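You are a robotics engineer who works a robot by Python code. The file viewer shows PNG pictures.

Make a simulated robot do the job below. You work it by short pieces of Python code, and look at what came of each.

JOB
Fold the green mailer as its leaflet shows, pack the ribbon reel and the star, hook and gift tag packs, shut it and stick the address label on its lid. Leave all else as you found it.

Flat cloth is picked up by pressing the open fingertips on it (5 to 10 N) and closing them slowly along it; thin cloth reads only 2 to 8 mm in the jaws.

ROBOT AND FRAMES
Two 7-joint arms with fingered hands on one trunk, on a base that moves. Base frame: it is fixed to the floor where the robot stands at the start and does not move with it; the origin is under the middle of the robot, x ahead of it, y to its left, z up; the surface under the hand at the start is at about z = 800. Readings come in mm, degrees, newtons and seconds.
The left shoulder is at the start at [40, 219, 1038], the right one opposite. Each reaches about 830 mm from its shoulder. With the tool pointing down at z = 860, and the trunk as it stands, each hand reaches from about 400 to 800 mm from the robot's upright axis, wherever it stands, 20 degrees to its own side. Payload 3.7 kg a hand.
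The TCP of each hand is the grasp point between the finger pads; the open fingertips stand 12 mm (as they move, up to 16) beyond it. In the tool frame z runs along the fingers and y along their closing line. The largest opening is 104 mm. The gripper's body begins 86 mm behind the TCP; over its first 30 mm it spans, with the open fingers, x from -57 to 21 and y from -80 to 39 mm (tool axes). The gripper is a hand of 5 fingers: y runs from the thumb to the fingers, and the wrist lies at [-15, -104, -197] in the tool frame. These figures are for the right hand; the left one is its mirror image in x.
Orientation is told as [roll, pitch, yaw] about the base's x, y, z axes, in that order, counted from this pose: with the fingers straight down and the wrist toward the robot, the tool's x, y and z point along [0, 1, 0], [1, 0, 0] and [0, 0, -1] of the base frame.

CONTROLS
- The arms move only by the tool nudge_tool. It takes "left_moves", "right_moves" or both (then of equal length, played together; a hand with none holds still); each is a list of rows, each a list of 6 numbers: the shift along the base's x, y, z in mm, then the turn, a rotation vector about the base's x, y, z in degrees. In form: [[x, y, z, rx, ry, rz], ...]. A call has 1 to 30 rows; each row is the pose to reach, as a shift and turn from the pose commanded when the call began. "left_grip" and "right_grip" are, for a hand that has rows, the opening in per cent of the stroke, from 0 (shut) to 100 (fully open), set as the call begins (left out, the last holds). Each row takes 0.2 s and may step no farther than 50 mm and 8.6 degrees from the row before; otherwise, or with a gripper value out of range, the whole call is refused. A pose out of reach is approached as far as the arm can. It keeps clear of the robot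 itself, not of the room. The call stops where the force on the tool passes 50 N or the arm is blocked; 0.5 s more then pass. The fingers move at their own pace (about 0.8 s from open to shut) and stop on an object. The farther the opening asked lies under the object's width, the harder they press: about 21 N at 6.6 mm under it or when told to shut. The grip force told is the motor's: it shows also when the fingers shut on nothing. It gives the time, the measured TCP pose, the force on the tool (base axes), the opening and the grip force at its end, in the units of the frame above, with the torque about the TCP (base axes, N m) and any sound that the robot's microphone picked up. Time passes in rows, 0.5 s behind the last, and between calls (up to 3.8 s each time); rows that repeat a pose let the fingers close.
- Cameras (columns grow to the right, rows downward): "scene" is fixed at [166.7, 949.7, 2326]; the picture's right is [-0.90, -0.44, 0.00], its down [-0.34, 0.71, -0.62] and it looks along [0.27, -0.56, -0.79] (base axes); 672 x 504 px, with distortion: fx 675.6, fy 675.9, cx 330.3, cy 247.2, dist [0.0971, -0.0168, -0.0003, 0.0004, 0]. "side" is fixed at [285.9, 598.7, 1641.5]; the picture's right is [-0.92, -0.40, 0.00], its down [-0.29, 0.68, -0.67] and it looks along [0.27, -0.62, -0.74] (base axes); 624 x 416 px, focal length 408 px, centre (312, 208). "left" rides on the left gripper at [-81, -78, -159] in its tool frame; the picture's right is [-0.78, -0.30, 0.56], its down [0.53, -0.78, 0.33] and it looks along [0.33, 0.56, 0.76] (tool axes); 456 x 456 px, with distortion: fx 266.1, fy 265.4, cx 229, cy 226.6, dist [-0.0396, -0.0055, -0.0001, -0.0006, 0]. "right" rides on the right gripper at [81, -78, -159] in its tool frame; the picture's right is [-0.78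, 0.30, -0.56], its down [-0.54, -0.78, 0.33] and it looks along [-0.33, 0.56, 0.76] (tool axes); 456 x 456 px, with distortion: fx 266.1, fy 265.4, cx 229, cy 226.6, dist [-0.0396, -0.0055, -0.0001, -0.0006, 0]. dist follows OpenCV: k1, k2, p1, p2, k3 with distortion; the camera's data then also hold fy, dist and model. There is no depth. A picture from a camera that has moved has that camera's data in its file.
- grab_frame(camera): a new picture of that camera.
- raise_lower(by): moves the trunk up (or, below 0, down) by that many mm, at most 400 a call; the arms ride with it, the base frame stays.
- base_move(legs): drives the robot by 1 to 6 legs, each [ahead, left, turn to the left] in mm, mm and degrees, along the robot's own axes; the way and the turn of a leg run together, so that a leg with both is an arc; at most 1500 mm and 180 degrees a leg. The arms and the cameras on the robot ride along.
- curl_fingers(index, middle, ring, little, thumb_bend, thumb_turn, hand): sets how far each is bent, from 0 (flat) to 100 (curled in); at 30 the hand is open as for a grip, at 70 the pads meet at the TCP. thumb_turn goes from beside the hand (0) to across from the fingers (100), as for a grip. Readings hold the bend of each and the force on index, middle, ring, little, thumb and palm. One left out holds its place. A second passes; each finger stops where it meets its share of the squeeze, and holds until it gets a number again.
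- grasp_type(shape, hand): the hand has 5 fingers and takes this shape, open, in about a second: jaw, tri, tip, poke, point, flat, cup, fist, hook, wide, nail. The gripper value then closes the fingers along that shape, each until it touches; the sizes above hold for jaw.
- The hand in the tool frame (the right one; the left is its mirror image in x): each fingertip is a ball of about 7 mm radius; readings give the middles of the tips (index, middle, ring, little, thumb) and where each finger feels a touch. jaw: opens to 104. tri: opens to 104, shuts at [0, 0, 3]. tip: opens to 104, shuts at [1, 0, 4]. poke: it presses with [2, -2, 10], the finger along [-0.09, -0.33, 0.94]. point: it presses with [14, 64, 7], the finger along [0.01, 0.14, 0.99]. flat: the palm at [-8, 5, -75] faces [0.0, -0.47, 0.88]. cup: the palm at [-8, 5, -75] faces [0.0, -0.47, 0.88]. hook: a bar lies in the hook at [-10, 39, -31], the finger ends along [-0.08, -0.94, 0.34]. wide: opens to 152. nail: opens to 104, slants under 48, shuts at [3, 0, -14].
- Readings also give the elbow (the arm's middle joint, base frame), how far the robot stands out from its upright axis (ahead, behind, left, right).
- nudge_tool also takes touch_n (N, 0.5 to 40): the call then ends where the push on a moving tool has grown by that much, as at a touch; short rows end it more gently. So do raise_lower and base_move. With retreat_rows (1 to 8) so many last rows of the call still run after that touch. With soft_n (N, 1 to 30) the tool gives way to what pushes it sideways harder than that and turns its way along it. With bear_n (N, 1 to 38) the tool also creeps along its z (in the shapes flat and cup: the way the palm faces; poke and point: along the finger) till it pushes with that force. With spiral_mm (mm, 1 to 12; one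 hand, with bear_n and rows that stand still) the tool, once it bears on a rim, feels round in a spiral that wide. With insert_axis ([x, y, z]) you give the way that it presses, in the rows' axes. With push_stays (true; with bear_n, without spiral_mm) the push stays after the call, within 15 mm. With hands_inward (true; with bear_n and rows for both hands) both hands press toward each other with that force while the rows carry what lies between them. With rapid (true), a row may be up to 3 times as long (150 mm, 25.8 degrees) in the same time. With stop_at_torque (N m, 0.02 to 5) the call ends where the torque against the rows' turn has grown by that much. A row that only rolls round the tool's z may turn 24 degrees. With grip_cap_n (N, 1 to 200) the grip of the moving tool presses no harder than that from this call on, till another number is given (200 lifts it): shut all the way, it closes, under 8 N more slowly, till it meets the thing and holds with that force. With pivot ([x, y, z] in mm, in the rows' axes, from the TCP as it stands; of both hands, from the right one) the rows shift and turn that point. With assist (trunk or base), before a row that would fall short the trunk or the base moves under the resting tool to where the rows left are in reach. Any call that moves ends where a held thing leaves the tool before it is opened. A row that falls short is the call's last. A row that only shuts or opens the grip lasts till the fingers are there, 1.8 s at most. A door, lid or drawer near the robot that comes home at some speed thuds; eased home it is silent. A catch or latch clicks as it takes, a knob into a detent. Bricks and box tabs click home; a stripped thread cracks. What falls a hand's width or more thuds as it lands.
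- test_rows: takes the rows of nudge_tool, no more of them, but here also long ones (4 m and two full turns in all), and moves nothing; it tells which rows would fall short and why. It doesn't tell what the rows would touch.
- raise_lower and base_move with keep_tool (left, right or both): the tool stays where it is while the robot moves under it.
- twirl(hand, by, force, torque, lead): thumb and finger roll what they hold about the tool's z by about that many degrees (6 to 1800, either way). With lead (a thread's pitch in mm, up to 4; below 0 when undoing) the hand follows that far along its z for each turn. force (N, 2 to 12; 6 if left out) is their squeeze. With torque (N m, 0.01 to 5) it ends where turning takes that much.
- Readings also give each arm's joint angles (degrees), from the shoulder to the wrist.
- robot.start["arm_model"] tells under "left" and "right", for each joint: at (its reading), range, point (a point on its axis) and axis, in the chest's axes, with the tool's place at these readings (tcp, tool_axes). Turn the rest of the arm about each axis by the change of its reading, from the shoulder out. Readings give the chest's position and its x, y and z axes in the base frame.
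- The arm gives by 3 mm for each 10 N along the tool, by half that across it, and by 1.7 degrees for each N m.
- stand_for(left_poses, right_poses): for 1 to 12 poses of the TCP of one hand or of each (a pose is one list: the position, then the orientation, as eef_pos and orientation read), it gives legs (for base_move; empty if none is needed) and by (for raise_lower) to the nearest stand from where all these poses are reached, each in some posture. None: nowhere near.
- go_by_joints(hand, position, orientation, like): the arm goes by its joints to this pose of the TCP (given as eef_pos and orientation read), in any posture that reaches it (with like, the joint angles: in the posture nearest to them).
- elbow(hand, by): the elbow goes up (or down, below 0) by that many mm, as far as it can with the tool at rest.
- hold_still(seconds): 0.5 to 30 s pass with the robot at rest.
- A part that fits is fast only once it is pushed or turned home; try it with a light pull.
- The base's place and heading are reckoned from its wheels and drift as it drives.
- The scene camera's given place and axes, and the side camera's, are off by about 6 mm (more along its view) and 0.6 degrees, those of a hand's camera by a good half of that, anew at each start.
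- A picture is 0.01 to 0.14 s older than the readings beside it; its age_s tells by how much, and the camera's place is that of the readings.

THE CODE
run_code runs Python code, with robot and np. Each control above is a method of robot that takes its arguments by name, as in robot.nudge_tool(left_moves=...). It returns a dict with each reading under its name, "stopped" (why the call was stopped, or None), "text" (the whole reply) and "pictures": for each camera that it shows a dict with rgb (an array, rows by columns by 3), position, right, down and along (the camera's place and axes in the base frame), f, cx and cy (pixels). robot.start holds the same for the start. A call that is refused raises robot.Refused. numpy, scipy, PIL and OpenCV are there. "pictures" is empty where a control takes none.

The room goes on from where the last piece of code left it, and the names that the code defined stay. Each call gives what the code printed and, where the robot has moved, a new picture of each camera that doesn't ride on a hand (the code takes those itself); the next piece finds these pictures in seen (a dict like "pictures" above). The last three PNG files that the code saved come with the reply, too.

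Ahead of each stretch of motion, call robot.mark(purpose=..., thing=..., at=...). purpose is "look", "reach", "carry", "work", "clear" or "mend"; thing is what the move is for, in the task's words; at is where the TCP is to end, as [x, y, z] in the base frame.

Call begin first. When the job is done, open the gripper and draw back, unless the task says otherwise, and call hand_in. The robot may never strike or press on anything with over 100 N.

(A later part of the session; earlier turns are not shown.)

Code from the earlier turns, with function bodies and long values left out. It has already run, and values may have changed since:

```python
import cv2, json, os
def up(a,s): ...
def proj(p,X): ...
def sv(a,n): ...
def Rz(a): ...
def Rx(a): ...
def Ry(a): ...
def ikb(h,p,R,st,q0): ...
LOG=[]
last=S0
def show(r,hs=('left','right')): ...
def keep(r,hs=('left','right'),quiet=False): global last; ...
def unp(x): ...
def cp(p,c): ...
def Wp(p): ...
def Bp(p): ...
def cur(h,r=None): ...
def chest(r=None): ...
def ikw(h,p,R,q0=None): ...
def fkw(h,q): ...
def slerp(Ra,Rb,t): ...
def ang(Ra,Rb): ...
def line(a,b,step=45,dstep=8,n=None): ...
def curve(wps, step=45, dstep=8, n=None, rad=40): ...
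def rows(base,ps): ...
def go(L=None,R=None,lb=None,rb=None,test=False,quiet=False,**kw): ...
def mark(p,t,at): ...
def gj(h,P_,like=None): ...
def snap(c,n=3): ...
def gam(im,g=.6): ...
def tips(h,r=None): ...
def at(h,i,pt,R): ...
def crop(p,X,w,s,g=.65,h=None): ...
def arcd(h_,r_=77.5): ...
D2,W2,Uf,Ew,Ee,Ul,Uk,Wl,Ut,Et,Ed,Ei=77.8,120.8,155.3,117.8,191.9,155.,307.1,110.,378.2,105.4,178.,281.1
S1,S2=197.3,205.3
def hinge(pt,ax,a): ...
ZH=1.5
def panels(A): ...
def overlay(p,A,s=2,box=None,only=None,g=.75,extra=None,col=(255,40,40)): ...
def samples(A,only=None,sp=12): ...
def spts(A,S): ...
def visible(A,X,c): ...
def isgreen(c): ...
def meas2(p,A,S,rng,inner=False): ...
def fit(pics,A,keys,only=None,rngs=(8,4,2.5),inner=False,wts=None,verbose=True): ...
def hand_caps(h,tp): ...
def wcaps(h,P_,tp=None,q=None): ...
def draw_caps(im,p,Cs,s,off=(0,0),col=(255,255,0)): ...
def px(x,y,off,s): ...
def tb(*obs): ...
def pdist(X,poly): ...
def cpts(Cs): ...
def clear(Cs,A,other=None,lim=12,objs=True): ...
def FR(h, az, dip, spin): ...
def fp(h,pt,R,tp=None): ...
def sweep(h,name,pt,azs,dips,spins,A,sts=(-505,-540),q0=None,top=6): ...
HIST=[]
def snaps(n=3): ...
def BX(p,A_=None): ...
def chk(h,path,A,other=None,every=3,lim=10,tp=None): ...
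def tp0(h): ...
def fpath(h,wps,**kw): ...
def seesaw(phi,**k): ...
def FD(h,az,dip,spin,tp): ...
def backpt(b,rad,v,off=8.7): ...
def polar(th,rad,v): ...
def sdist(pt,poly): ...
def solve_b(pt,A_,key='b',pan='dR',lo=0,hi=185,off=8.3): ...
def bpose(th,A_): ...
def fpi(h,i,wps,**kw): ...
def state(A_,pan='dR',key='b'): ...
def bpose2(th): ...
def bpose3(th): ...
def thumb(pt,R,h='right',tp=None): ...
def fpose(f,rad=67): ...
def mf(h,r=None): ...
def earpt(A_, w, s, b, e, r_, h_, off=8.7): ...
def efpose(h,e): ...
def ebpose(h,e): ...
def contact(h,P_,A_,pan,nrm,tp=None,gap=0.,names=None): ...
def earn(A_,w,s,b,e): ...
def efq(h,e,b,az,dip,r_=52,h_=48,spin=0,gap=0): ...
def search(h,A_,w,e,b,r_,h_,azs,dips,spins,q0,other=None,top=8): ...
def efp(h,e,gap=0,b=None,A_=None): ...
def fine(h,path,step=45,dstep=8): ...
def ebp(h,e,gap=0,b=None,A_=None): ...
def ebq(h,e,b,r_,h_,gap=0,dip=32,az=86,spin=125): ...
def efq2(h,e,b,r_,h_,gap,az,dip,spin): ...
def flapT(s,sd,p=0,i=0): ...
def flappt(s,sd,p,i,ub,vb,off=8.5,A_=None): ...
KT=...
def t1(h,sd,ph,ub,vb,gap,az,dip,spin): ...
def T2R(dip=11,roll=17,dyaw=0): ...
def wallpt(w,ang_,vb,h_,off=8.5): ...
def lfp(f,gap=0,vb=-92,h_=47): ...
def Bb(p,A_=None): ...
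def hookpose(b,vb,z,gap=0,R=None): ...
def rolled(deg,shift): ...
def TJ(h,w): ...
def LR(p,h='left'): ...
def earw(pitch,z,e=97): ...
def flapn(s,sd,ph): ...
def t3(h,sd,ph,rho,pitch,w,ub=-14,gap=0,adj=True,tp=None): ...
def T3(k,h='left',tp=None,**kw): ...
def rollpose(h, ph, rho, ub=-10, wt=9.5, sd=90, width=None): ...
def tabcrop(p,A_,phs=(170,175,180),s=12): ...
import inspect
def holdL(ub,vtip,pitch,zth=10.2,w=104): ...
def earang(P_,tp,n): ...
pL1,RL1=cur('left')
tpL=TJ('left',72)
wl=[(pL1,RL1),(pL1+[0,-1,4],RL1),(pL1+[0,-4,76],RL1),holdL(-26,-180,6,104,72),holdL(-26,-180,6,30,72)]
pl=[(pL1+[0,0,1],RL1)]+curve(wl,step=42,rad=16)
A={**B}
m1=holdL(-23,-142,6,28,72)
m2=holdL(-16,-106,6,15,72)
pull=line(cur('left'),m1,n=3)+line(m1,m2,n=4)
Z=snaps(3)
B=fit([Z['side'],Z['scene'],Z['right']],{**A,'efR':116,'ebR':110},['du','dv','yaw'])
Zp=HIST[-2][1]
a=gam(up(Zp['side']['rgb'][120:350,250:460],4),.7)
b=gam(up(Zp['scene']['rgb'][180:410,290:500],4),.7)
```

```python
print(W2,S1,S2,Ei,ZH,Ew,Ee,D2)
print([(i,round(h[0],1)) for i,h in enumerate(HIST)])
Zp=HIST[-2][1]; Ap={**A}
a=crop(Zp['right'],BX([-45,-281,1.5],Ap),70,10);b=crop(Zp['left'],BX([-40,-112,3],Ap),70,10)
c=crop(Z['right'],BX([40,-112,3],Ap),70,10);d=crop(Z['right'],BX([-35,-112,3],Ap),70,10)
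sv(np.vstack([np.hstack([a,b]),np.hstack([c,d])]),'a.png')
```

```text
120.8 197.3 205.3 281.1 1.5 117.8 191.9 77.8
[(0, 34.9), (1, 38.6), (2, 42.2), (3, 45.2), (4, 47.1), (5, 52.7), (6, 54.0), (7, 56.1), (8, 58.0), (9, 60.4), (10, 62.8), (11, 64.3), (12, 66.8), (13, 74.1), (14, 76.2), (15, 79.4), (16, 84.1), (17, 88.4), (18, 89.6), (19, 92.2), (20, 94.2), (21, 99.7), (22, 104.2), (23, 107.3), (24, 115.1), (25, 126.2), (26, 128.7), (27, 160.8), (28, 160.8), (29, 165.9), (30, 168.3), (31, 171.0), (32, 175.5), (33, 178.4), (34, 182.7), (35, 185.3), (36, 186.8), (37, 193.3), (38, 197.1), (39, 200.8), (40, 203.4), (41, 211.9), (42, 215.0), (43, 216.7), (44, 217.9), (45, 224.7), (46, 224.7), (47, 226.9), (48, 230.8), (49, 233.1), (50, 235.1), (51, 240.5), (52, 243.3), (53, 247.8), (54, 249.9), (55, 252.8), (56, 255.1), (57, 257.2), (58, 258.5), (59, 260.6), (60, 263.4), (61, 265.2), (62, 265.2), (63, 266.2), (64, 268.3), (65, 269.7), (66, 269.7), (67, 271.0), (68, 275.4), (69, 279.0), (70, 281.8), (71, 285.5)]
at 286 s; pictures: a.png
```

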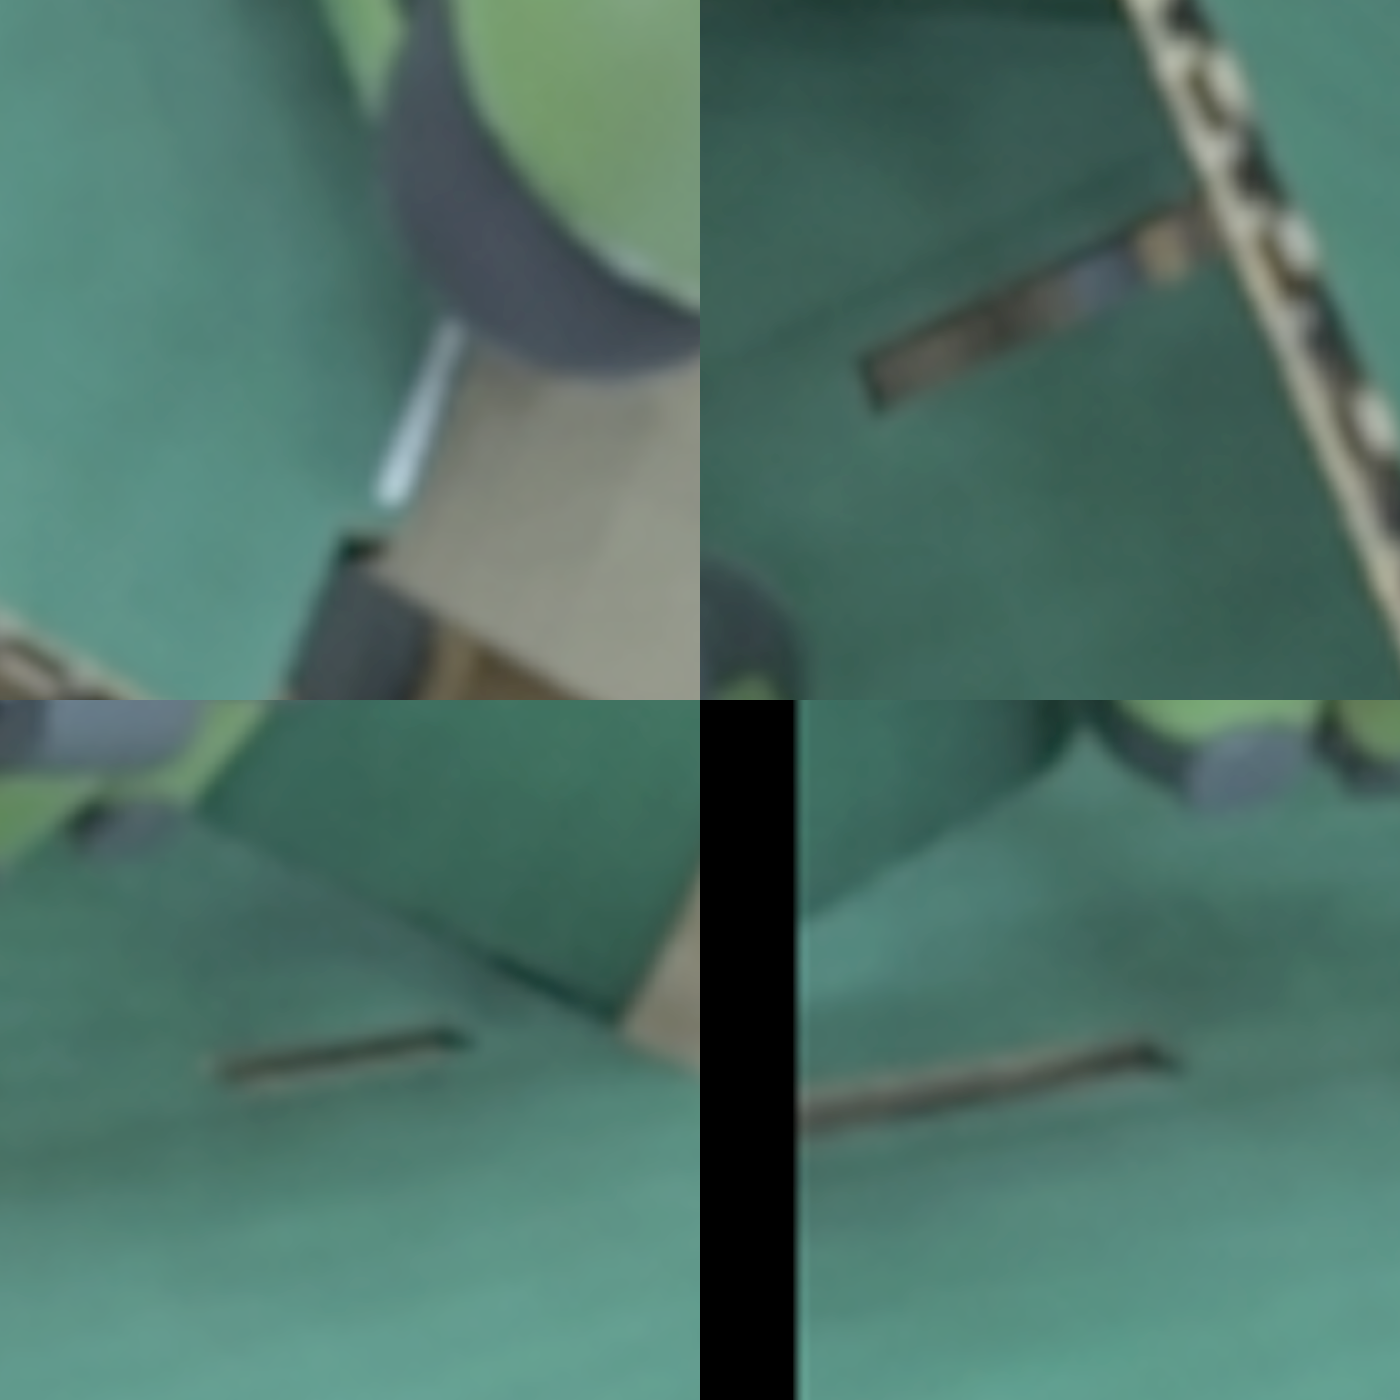

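```python
def warpb(p,A_,u0,u1,v0,v1,z,s=10,step=5):
    us=np.arange(u1,u0,-1/s); vs=np.arange(v1,v0,-1/s); V,U=np.meshgrid(vs,us)
    P=np.stack([U,V,np.full_like(U,z)],-1).reshape(-1,3)@Rz(A_['yaw']).T+[A_['du'],A_['dv'],0]
    uv=proj(p,Wp(P)).reshape(*U.shape,2).astype(np.float32)
    im=gam(cv2.remap(p['rgb'],uv[...,0],uv[...,1],cv2.INTER_CUBIC),.7).copy()
    for v in np.arange(np.ceil(v0/step)*step,v1,step):
        c=int(round((v1-v)*s)); cv2.line(im,(c,0),(c,8),(255,255,0),1); cv2.putText(im,str(int(v)),(c-12,20),0,.35,(255,255,0),1)
    for u in np.arange(np.ceil(u0/10)*10,u1,10):
        r=int(round((u1-u)*s)); cv2.line(im,(0,r),(8,r),(255,255,0),1); cv2.putText(im,str(int(u)),(10,r+4),0,.35,(255,255,0),1)
    return im
A70={**A,'du':-171.7,'dv':-55.3,'yaw':-1.8}
Z70=HIST[70][1]
a=warpb(Z70['left'],A70,-85,5,-135,-95,3,9)
b=warpb(Z70['right'],A70,-85,5,-295,-255,3,9)
c=warpb(Z['right'],A70,-45,45+0,-135,-95,3,9)
d=warpb(Z70['right'],A70,-85,5,-220,-180,3,9)
sv(np.hstack([a,b,c,d]),'a.png')
# tabs on the left wall as it was closed
ims=[]
for i in (60,61,63,64,66,67):
    ims.append(crop(HIST[i][1]['right'],BX([30,112,5],{'du':-179.4,'dv':-57,'yaw':9.4}),44,11))
sv(np.vstack([np.hstack(ims[:3]),np.hstack(ims[3:])]),'b.png')
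```

```text
at 286 s; pictures: a.png, b.png
```

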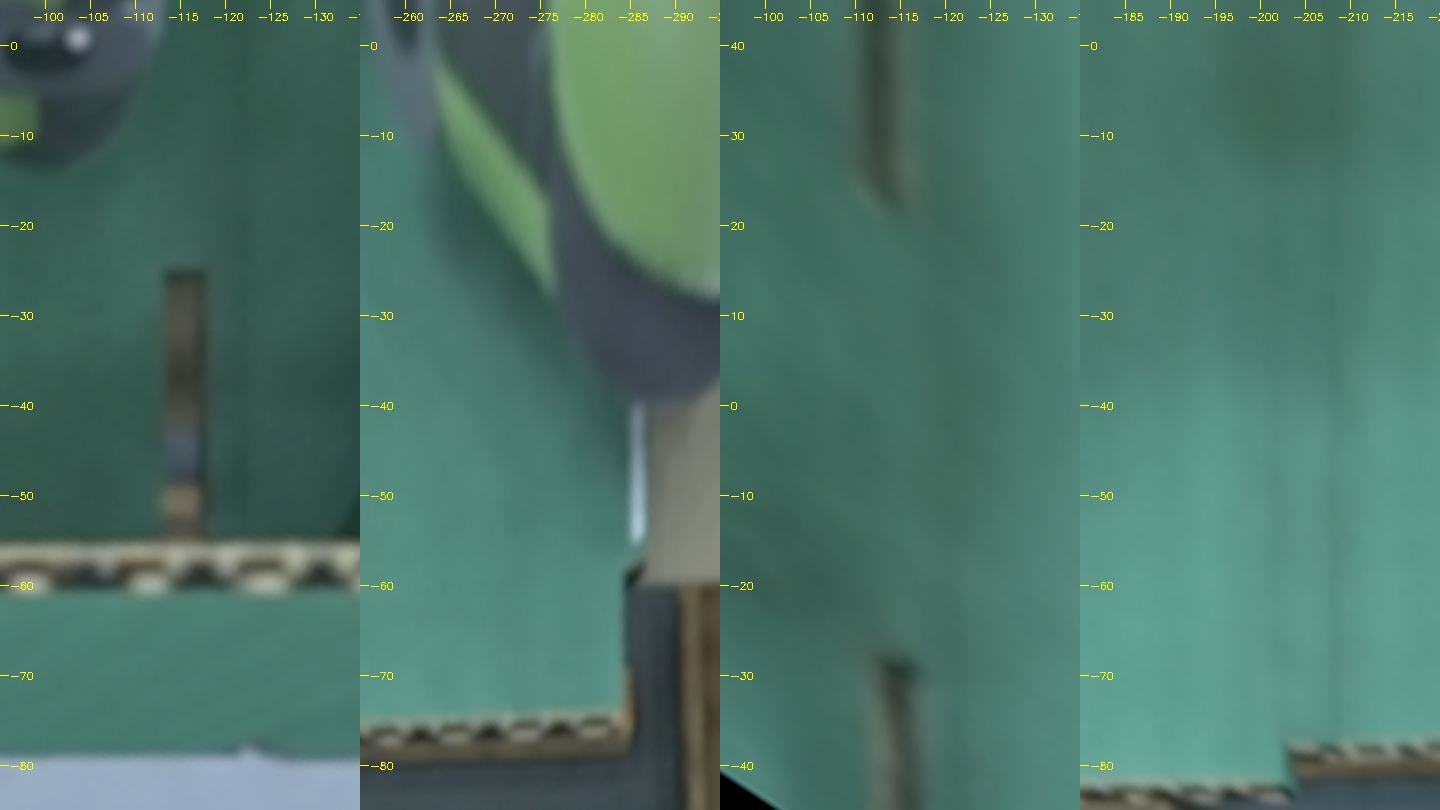

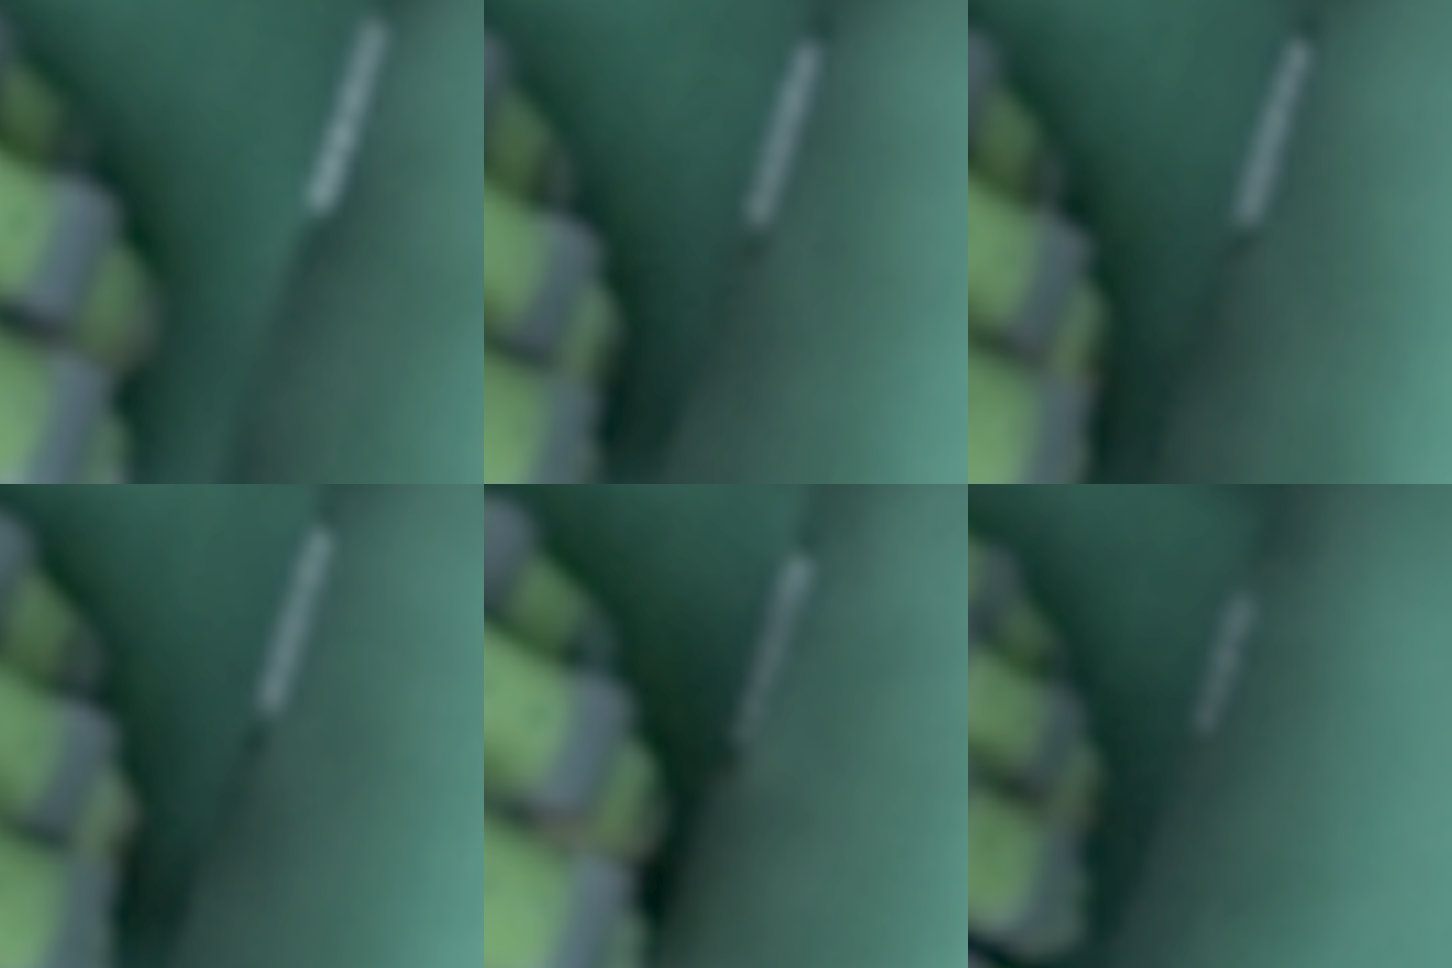

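```python
ims=[]
for i,Ai in ((61,{'du':-179.4,'dv':-57,'yaw':9.4}),(66,{'du':-179.4,'dv':-57,'yaw':9.4}),(69,{'du':-169.1,'dv':-54.3,'yaw':0})):
    ims.append(crop(HIST[i][1]['left'],BX([-72,117,78],Ai),70,7.5))
sv(np.hstack(ims),'b.png')
S={**A,'du':-171.7,'dv':-55.3,'yaw':-1.8,'efR':116,'ebR':110,'b':70,'l':-8,'f':76,'sL':52,'pL':46,'iL':46,'efL':80,'ebL':80}
best=None
for b0,l0 in ((82,-18),(72,-8),(64,0)):
    B=fit([Z['side'],Z['scene'],Z['right']],{**S,'b':b0,'l':l0},['b','l','dR','dL'],only=['l','t','dL','dR','b'])
    if b0==82: Bk=B
sv(np.hstack([overlay(Z['side'],Bk,4,(250,120,460,350)),overlay(Z['scene'],Bk,4,(290,180,500,410))]),'a.png')
sv(np.hstack([overlay(Z['left'],Bk,2),overlay(Z['right'],Bk,2)]),'c.png')
```

```text
fit {'b': (79.5, 0.9), 'l': (-7.3, 1.3), 'dR': (-1.3, 1.0), 'dL': (-0.7, 2.1)} n [47, 56, 17] med 0.67
fit {'b': (79.8, 0.8), 'l': (-8.0, 1.1), 'dR': (-0.6, 1.0), 'dL': (1.3, 1.5)} n [48, 58, 19] med 0.53
fit {'b': (78.5, 1.3), 'l': (-23.4, 2.8), 'dR': (14.4, 1.7), 'dL': (15.1, 2.0)} n [22, 22, 9] med 0.78
at 286 s; pictures: b.png, a.png, c.png
```

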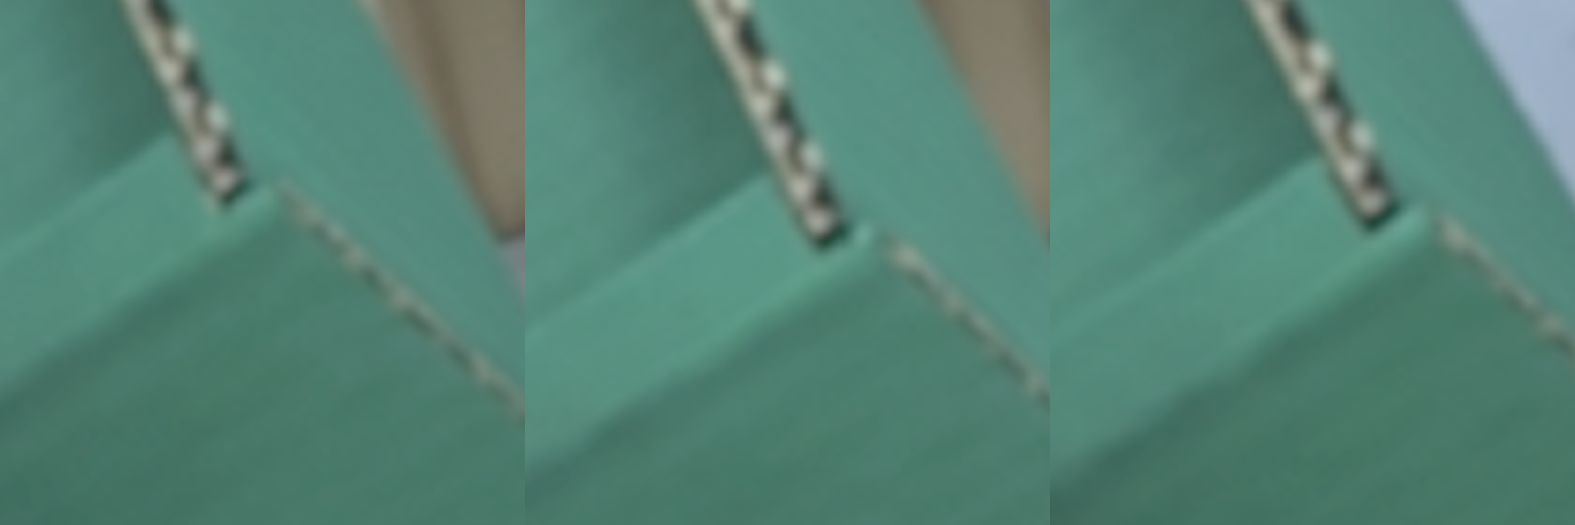

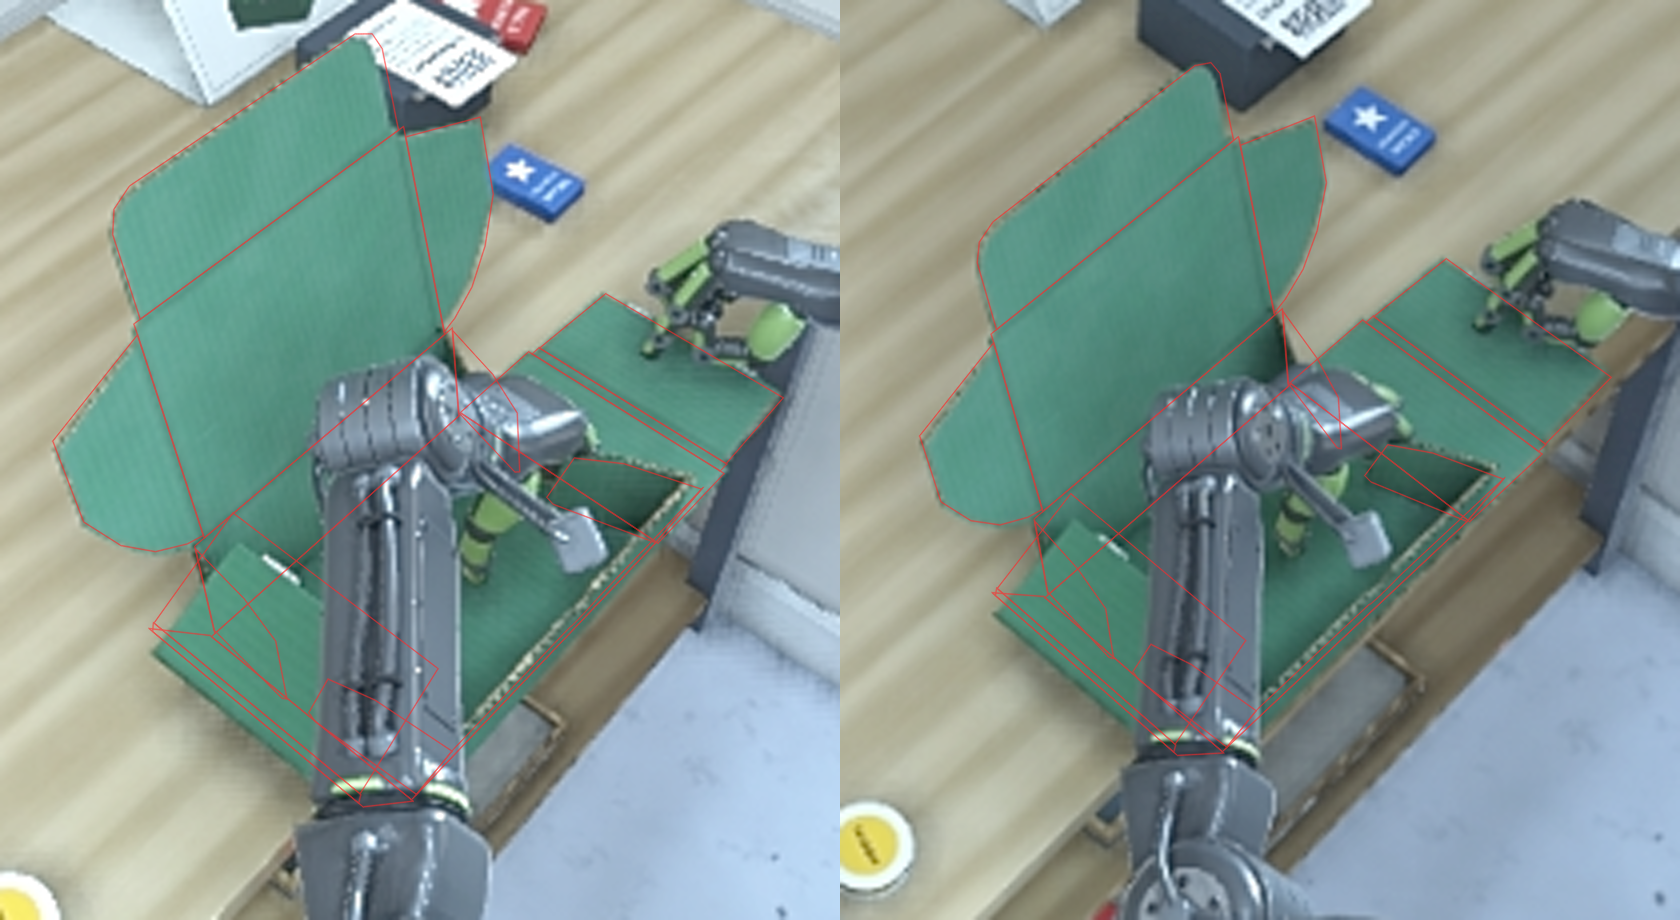

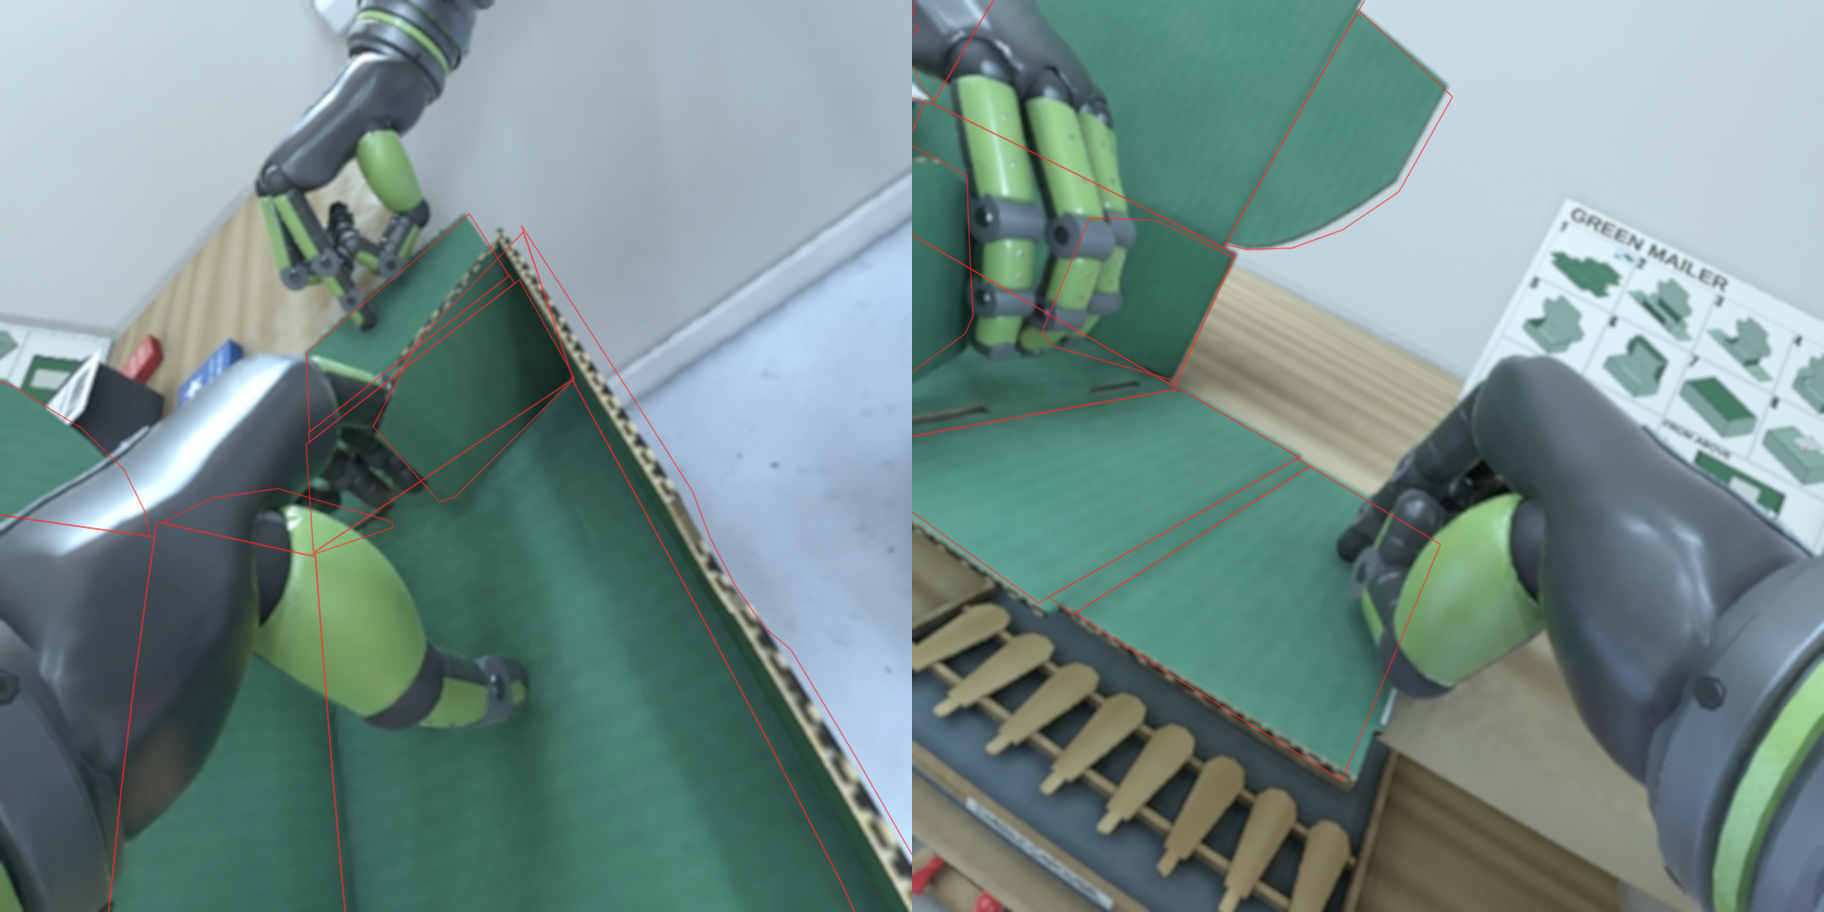

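```python
from collections import Counter
print(Counter(k for r in LOG for k in r))
import re
odd=Counter()
for r in LOG:
    for ln in r['text'].split('\n'):
        if ':' not in ln or ln.split(':')[0] not in r: odd[re.sub(r'[-\d\.]+','#',ln)[:110]]+=1
for k,v in odd.items(): print(v,k)
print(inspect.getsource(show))
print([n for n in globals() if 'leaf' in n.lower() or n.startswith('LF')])
```

```text
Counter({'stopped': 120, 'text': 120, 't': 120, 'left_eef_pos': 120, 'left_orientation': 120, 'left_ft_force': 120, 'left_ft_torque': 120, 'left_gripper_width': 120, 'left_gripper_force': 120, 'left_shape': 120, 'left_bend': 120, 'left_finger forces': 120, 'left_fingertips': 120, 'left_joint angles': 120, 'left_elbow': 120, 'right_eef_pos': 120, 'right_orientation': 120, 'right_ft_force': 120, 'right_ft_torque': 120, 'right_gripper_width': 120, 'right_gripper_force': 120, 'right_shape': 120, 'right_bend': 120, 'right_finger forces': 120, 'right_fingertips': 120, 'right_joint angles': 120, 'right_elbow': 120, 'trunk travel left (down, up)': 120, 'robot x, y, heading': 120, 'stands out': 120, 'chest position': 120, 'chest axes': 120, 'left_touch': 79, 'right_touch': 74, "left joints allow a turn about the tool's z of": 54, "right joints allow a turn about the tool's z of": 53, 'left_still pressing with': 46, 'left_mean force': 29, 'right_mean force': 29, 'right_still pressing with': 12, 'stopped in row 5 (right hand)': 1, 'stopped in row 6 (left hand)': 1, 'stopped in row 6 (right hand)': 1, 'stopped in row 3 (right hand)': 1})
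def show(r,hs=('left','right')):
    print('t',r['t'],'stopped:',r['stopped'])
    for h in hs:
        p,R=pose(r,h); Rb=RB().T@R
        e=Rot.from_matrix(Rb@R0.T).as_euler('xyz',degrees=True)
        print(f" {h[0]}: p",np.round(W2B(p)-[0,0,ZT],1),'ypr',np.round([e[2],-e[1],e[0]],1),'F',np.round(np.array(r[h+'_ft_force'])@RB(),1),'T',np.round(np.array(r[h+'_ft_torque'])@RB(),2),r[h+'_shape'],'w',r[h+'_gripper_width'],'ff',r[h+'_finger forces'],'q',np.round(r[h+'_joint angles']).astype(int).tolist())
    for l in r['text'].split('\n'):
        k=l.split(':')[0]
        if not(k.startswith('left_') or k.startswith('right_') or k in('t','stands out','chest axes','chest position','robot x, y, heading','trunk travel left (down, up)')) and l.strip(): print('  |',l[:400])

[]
at 286 s; pictures: none, as the robot has not moved
```

```python
Xl=np.array([330,-520,150.])
res=[]
for i,(t,Zi,_) in enumerate(HIST):
    for c in ('right','left'):
        p=Zi[c]; d=Wp(Xl)-p['position']; z=d@p['along']
        if z>0:
            uv=proj(p,Wp(Xl))
            if 30<uv[0]<426 and 30<uv[1]<426: res.append((round(float(np.linalg.norm(d))),i,c,t,uv.round().tolist()))
print(sorted(res)[:10])
import os,glob
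print(os.getcwd(),glob.glob('*.png'))
```

```text
[(572, 0, 'right', 34.9, [272.0, 135.0]), (572, 1, 'right', 38.6, [272.0, 135.0]), (708, 69, 'right', 279.0, [388.0, 183.0]), (708, 71, 'right', 285.5, [388.0, 184.0]), (710, 70, 'right', 281.8, [387.0, 183.0]), (730, 68, 'right', 275.4, [371.0, 191.0]), (762, 0, 'left', 34.9, [105.0, 106.0]), (809, 1, 'left', 38.6, [71.0, 140.0]), (833, 21, 'right', 99.7, [314.0, 53.0]), (844, 31, 'right', 171.0, [315.0, 186.0])]
/workdir/runs/start0 ['r.png', 'a.png', 'c.png', 's.png', 'l.png', 'b.png']
at 286 s; pictures: none, as the robot has not moved
```

```python
p=HIST[0][1]['right']; im=(p['rgb'].astype(float)+HIST[1][1]['right']['rgb'])/2
sv(up(im[30:250,170:400].astype(np.uint8),6),'a.png')
sv(up(Z['scene']['rgb'][20:190,295:440],8),'b.png')
```

```text
at 286 s; pictures: a.png, b.png
```

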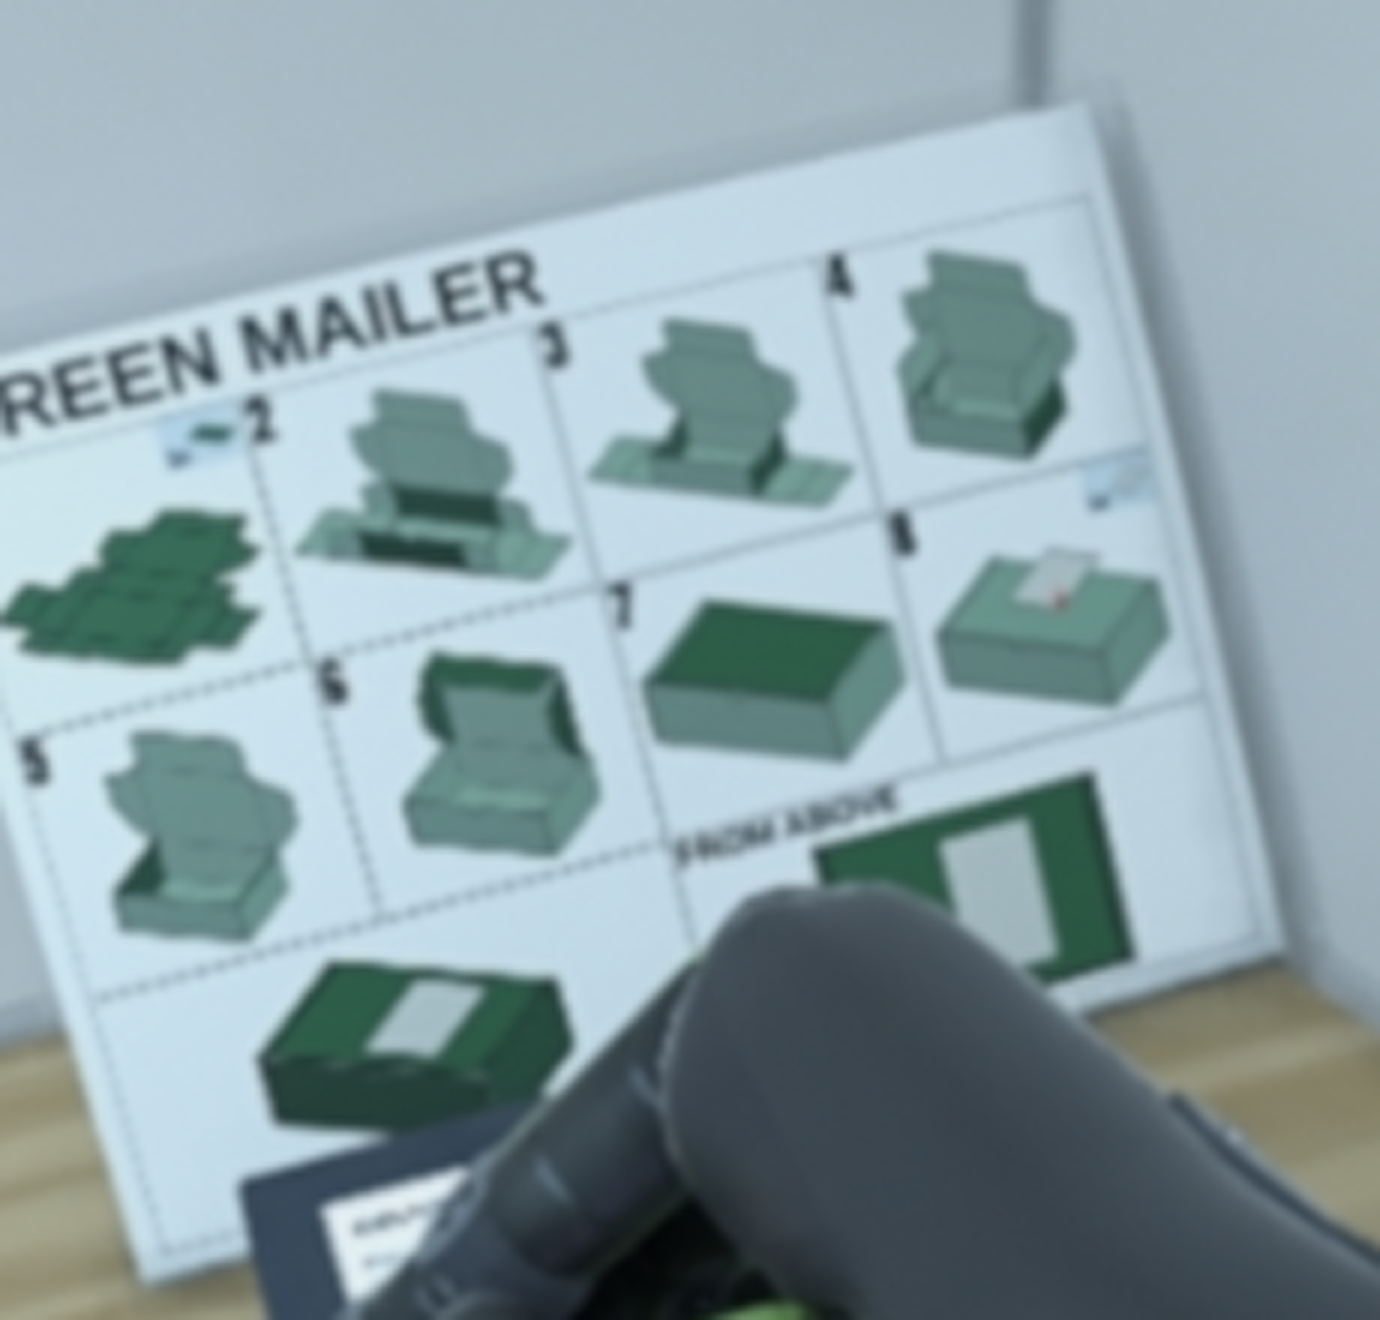

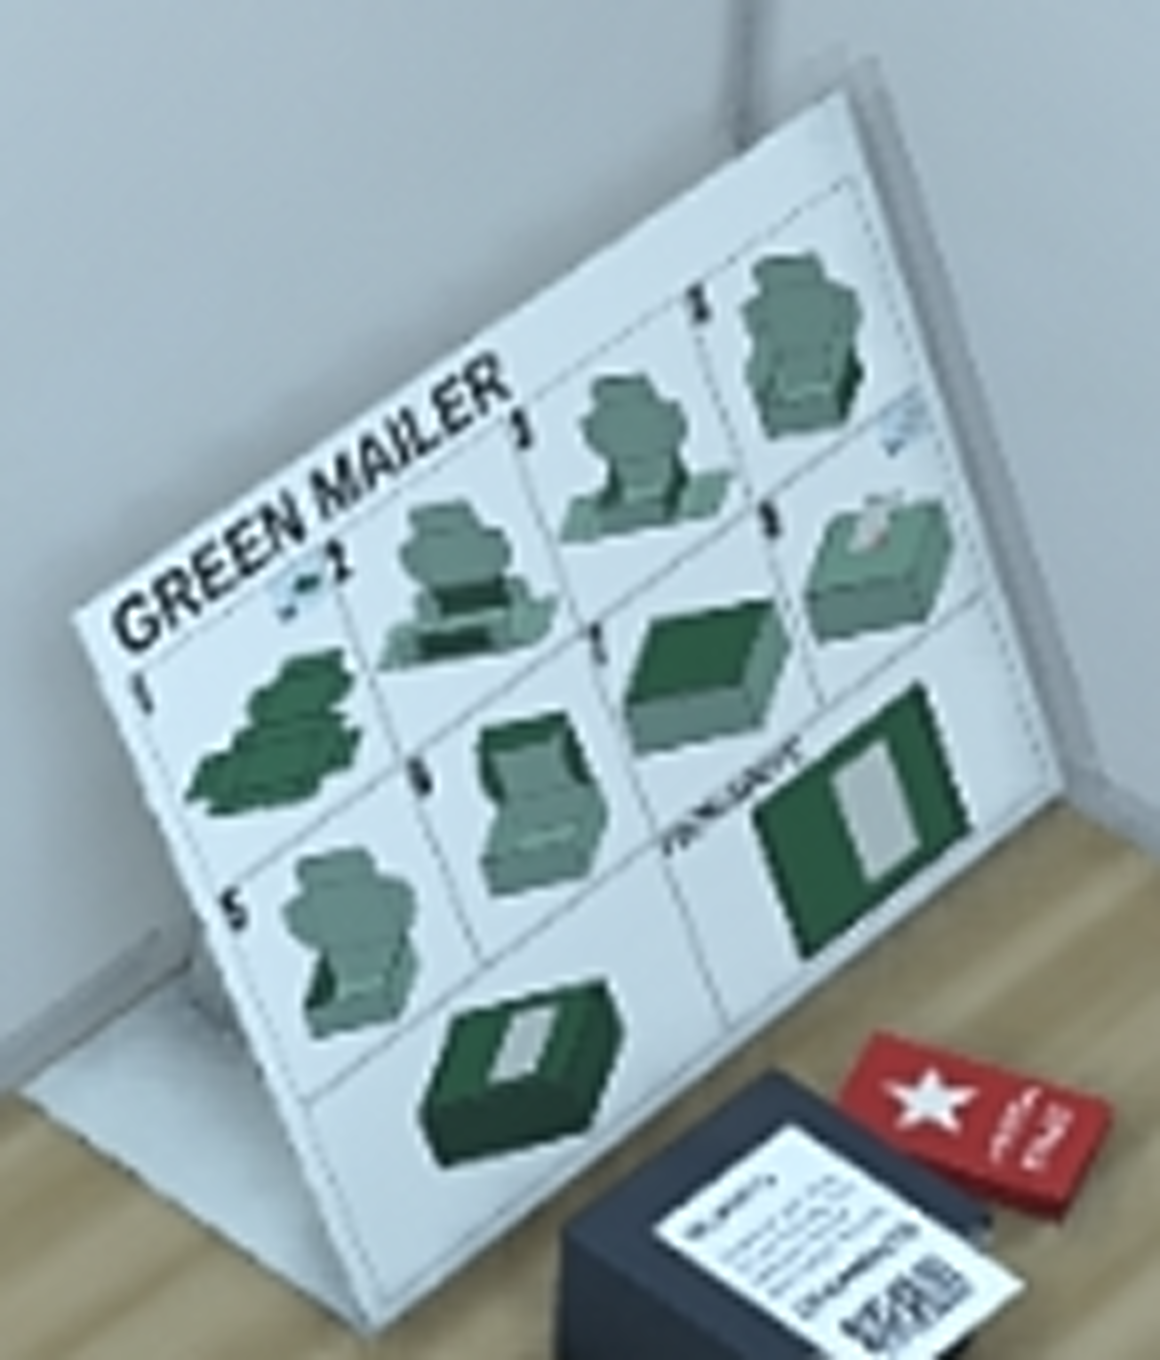

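```python
A={**A70,'efR':116,'ebR':110,'b':80,'l':-8,'dR':0,'dL':0,'f':80,'sL':47,'pL':52,'iL':52,'efL':80,'ebL':80,'sR':0}
mark('work','green mailer: hold its floor down',cur('left')[0]-[0,0,5])
c0=cur('left')
r=go(L=[(c0[0]-[0,0,3],c0[1])]*4,bear_n=9,push_stays=True)
print(last.get('left_touch'))
K=[t1('right',*k) for k in KT]
c0=cur('right')
path=curve([c0,(c0[0]+[-6,-2,26],c0[1]),(K[0][0]+[-6,0,46],slerp(c0[1],K[0][1],.7)),K[0]],rad=14)
chk('right',path,A,other=[cur('left')],every=2,lim=10)
print(go(R=path,test=True))
```

```text
t 286.9 stopped: None
 l: p [-189.9 -118.9   19.4] ypr [-91.6   5.2  -0.1] F [-0.4 -0.8  9.4] T [0.48 0.01 0.  ] jaw w 72.5 ff [0.4, 0.0, 0.1, 0.3, 8.9, 0.1] q [65, 14, -64, 74, 89, -68, -43]
 r: p [-167.9 -310.6   10.8] ypr [12.5 37.4 17.3] F [0.9 0.8 8.1] T [ 0.01 -0.06 -0.02] poke w 0.0 ff [8.5, 0.0, 0.1, 0.0, 0.0, 0.0] q [15, 63, -35, 107, 27, -7, 48]
  | left joints allow a turn about the tool's z of: [60.0, -190.0]
[[-14.1, 33.2, -49.5], None, None, None, [-4.1, -50.1, 11.0]]
r 0 [-182. -312.   35.] e0 m32 [5, 62, -23, 112, 26, -8, 51] {}
r 2 [-210. -312.   34.] e0 m28 [-13, 47, -5, 116, 21, -6, 52] {}
r 4 [-238. -312.   32.] e0 m26 [-22, 32, 3, 118, 22, -1, 51] {}
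r 6 [-265. -312.   29.] e0 m24 [-28, 19, 6, 120, 25, 5, 49] {}
r 8 [-284. -312.   20.] e0 m25 [-31, 9, 4, 119, 38, 13, 41] {}
r 10 [-282. -312.   -5.] e0 m32 [-28, 17, -11, 112, 70, 35, 23] {}
r 11 [-280. -312.  -18.] e0 m36 [-24, 21, -19, 108, 78, 48, 24] {}
every row is in reach
right fingertips at the last pose, as now bent (base frame): [[232.0, -176.0, 778.0], [185.0, -176.0, 760.0], [179.0, -175.0, 743.0], [174.0, -175.0, 731.0], [189.0, -176.0, 776.0]]
at 287 s; pictures: scene, side
```

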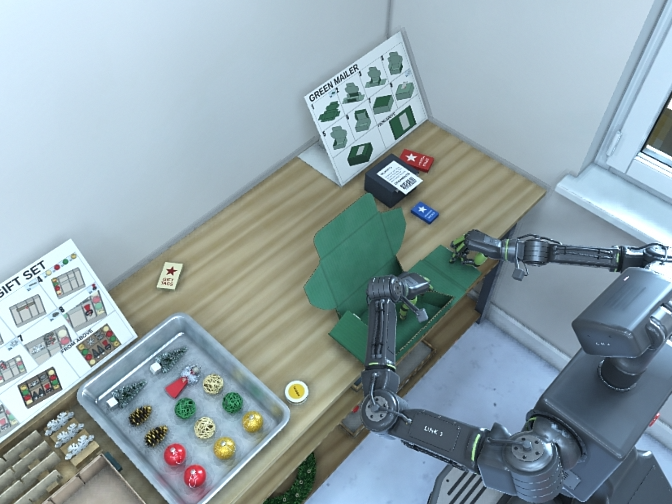

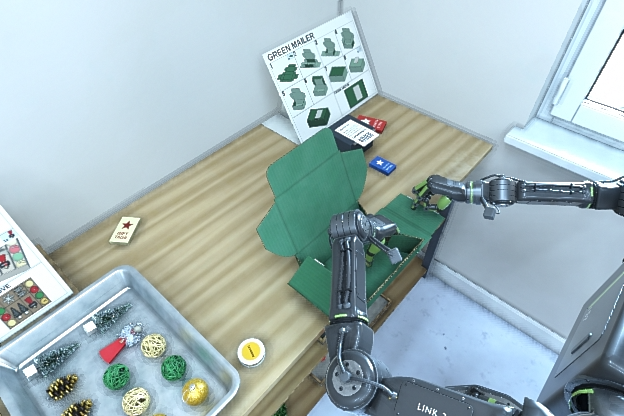

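```python
mark('reach','green mailer, right flap corner',K[0][0])
r=go(R=path)
Z=snaps(3)
B=fit([Z['side'],Z['scene'],Z['right']],{**A,'b':70,'l':-6},['b','l','dR','dL'],only=['l','t','dL','dR','b'])
B=fit([Z['side'],Z['scene'],Z['right']],B,['du','dv','yaw','b','l','dR','dL'])
sv(np.hstack([overlay(Z['side'],B,4,(250,120,460,350)),overlay(Z['scene'],B,4,(290,180,500,410))]),'a.png')
sv(np.hstack([overlay(Z['left'],B,2),overlay(Z['right'],B,2)]),'c.png')
print(last.get('left_touch'),tips('right')[0])
```

```text
t 290.7 stopped: None
 l: p [-189.9 -117.6   18.1] ypr [-91.6   5.4   0. ] F [-0.3 -0.6  8.5] T [ 0.39 -0.03 -0.02] jaw w 71.4 ff [0.3, 0.0, 0.0, 0.5, 7.7, 0.1] q [65, 14, -64, 74, 89, -68, -43]
 r: p [-280.4 -313.1  -24.5] ypr [-72.4   4.5  97. ] F [-0.6 -0.1 -0.4] T [ 0.01 -0.02  0.04] poke w 0.0 ff [0.1, 0.0, 0.0, 0.0, 0.0, 0.1] q [-27, -6, 4, 108, 32, 22, 56]
  | right joints allow a turn about the tool's z of: [0.0, -280.0]
fit {'b': (63.4, 1.0), 'l': (-3.4, 1.3), 'dR': (-1.3, 1.1), 'dL': (-3.7, 2.1)} n [46, 60, 19] med 0.59
fit {'du': (-172.2, 0.5), 'dv': (-50.6, 0.3), 'yaw': (-1.3, 0.1), 'b': (68.2, 1.1), 'l': (-10.3, 1.5), 'dR': (-0.8, 1.8), 'dL': (2.3, 1.0)} n [117, 139, 55] med 0.62
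[[-14.1, 33.1, -50.4], None, None, [50.4, 29.1, -46.7], [-3.8, -49.2, 10.7]] [-278.1050204  -311.44329766  -20.59614448]
at 291 s; pictures: scene, side, a.png, c.png
```

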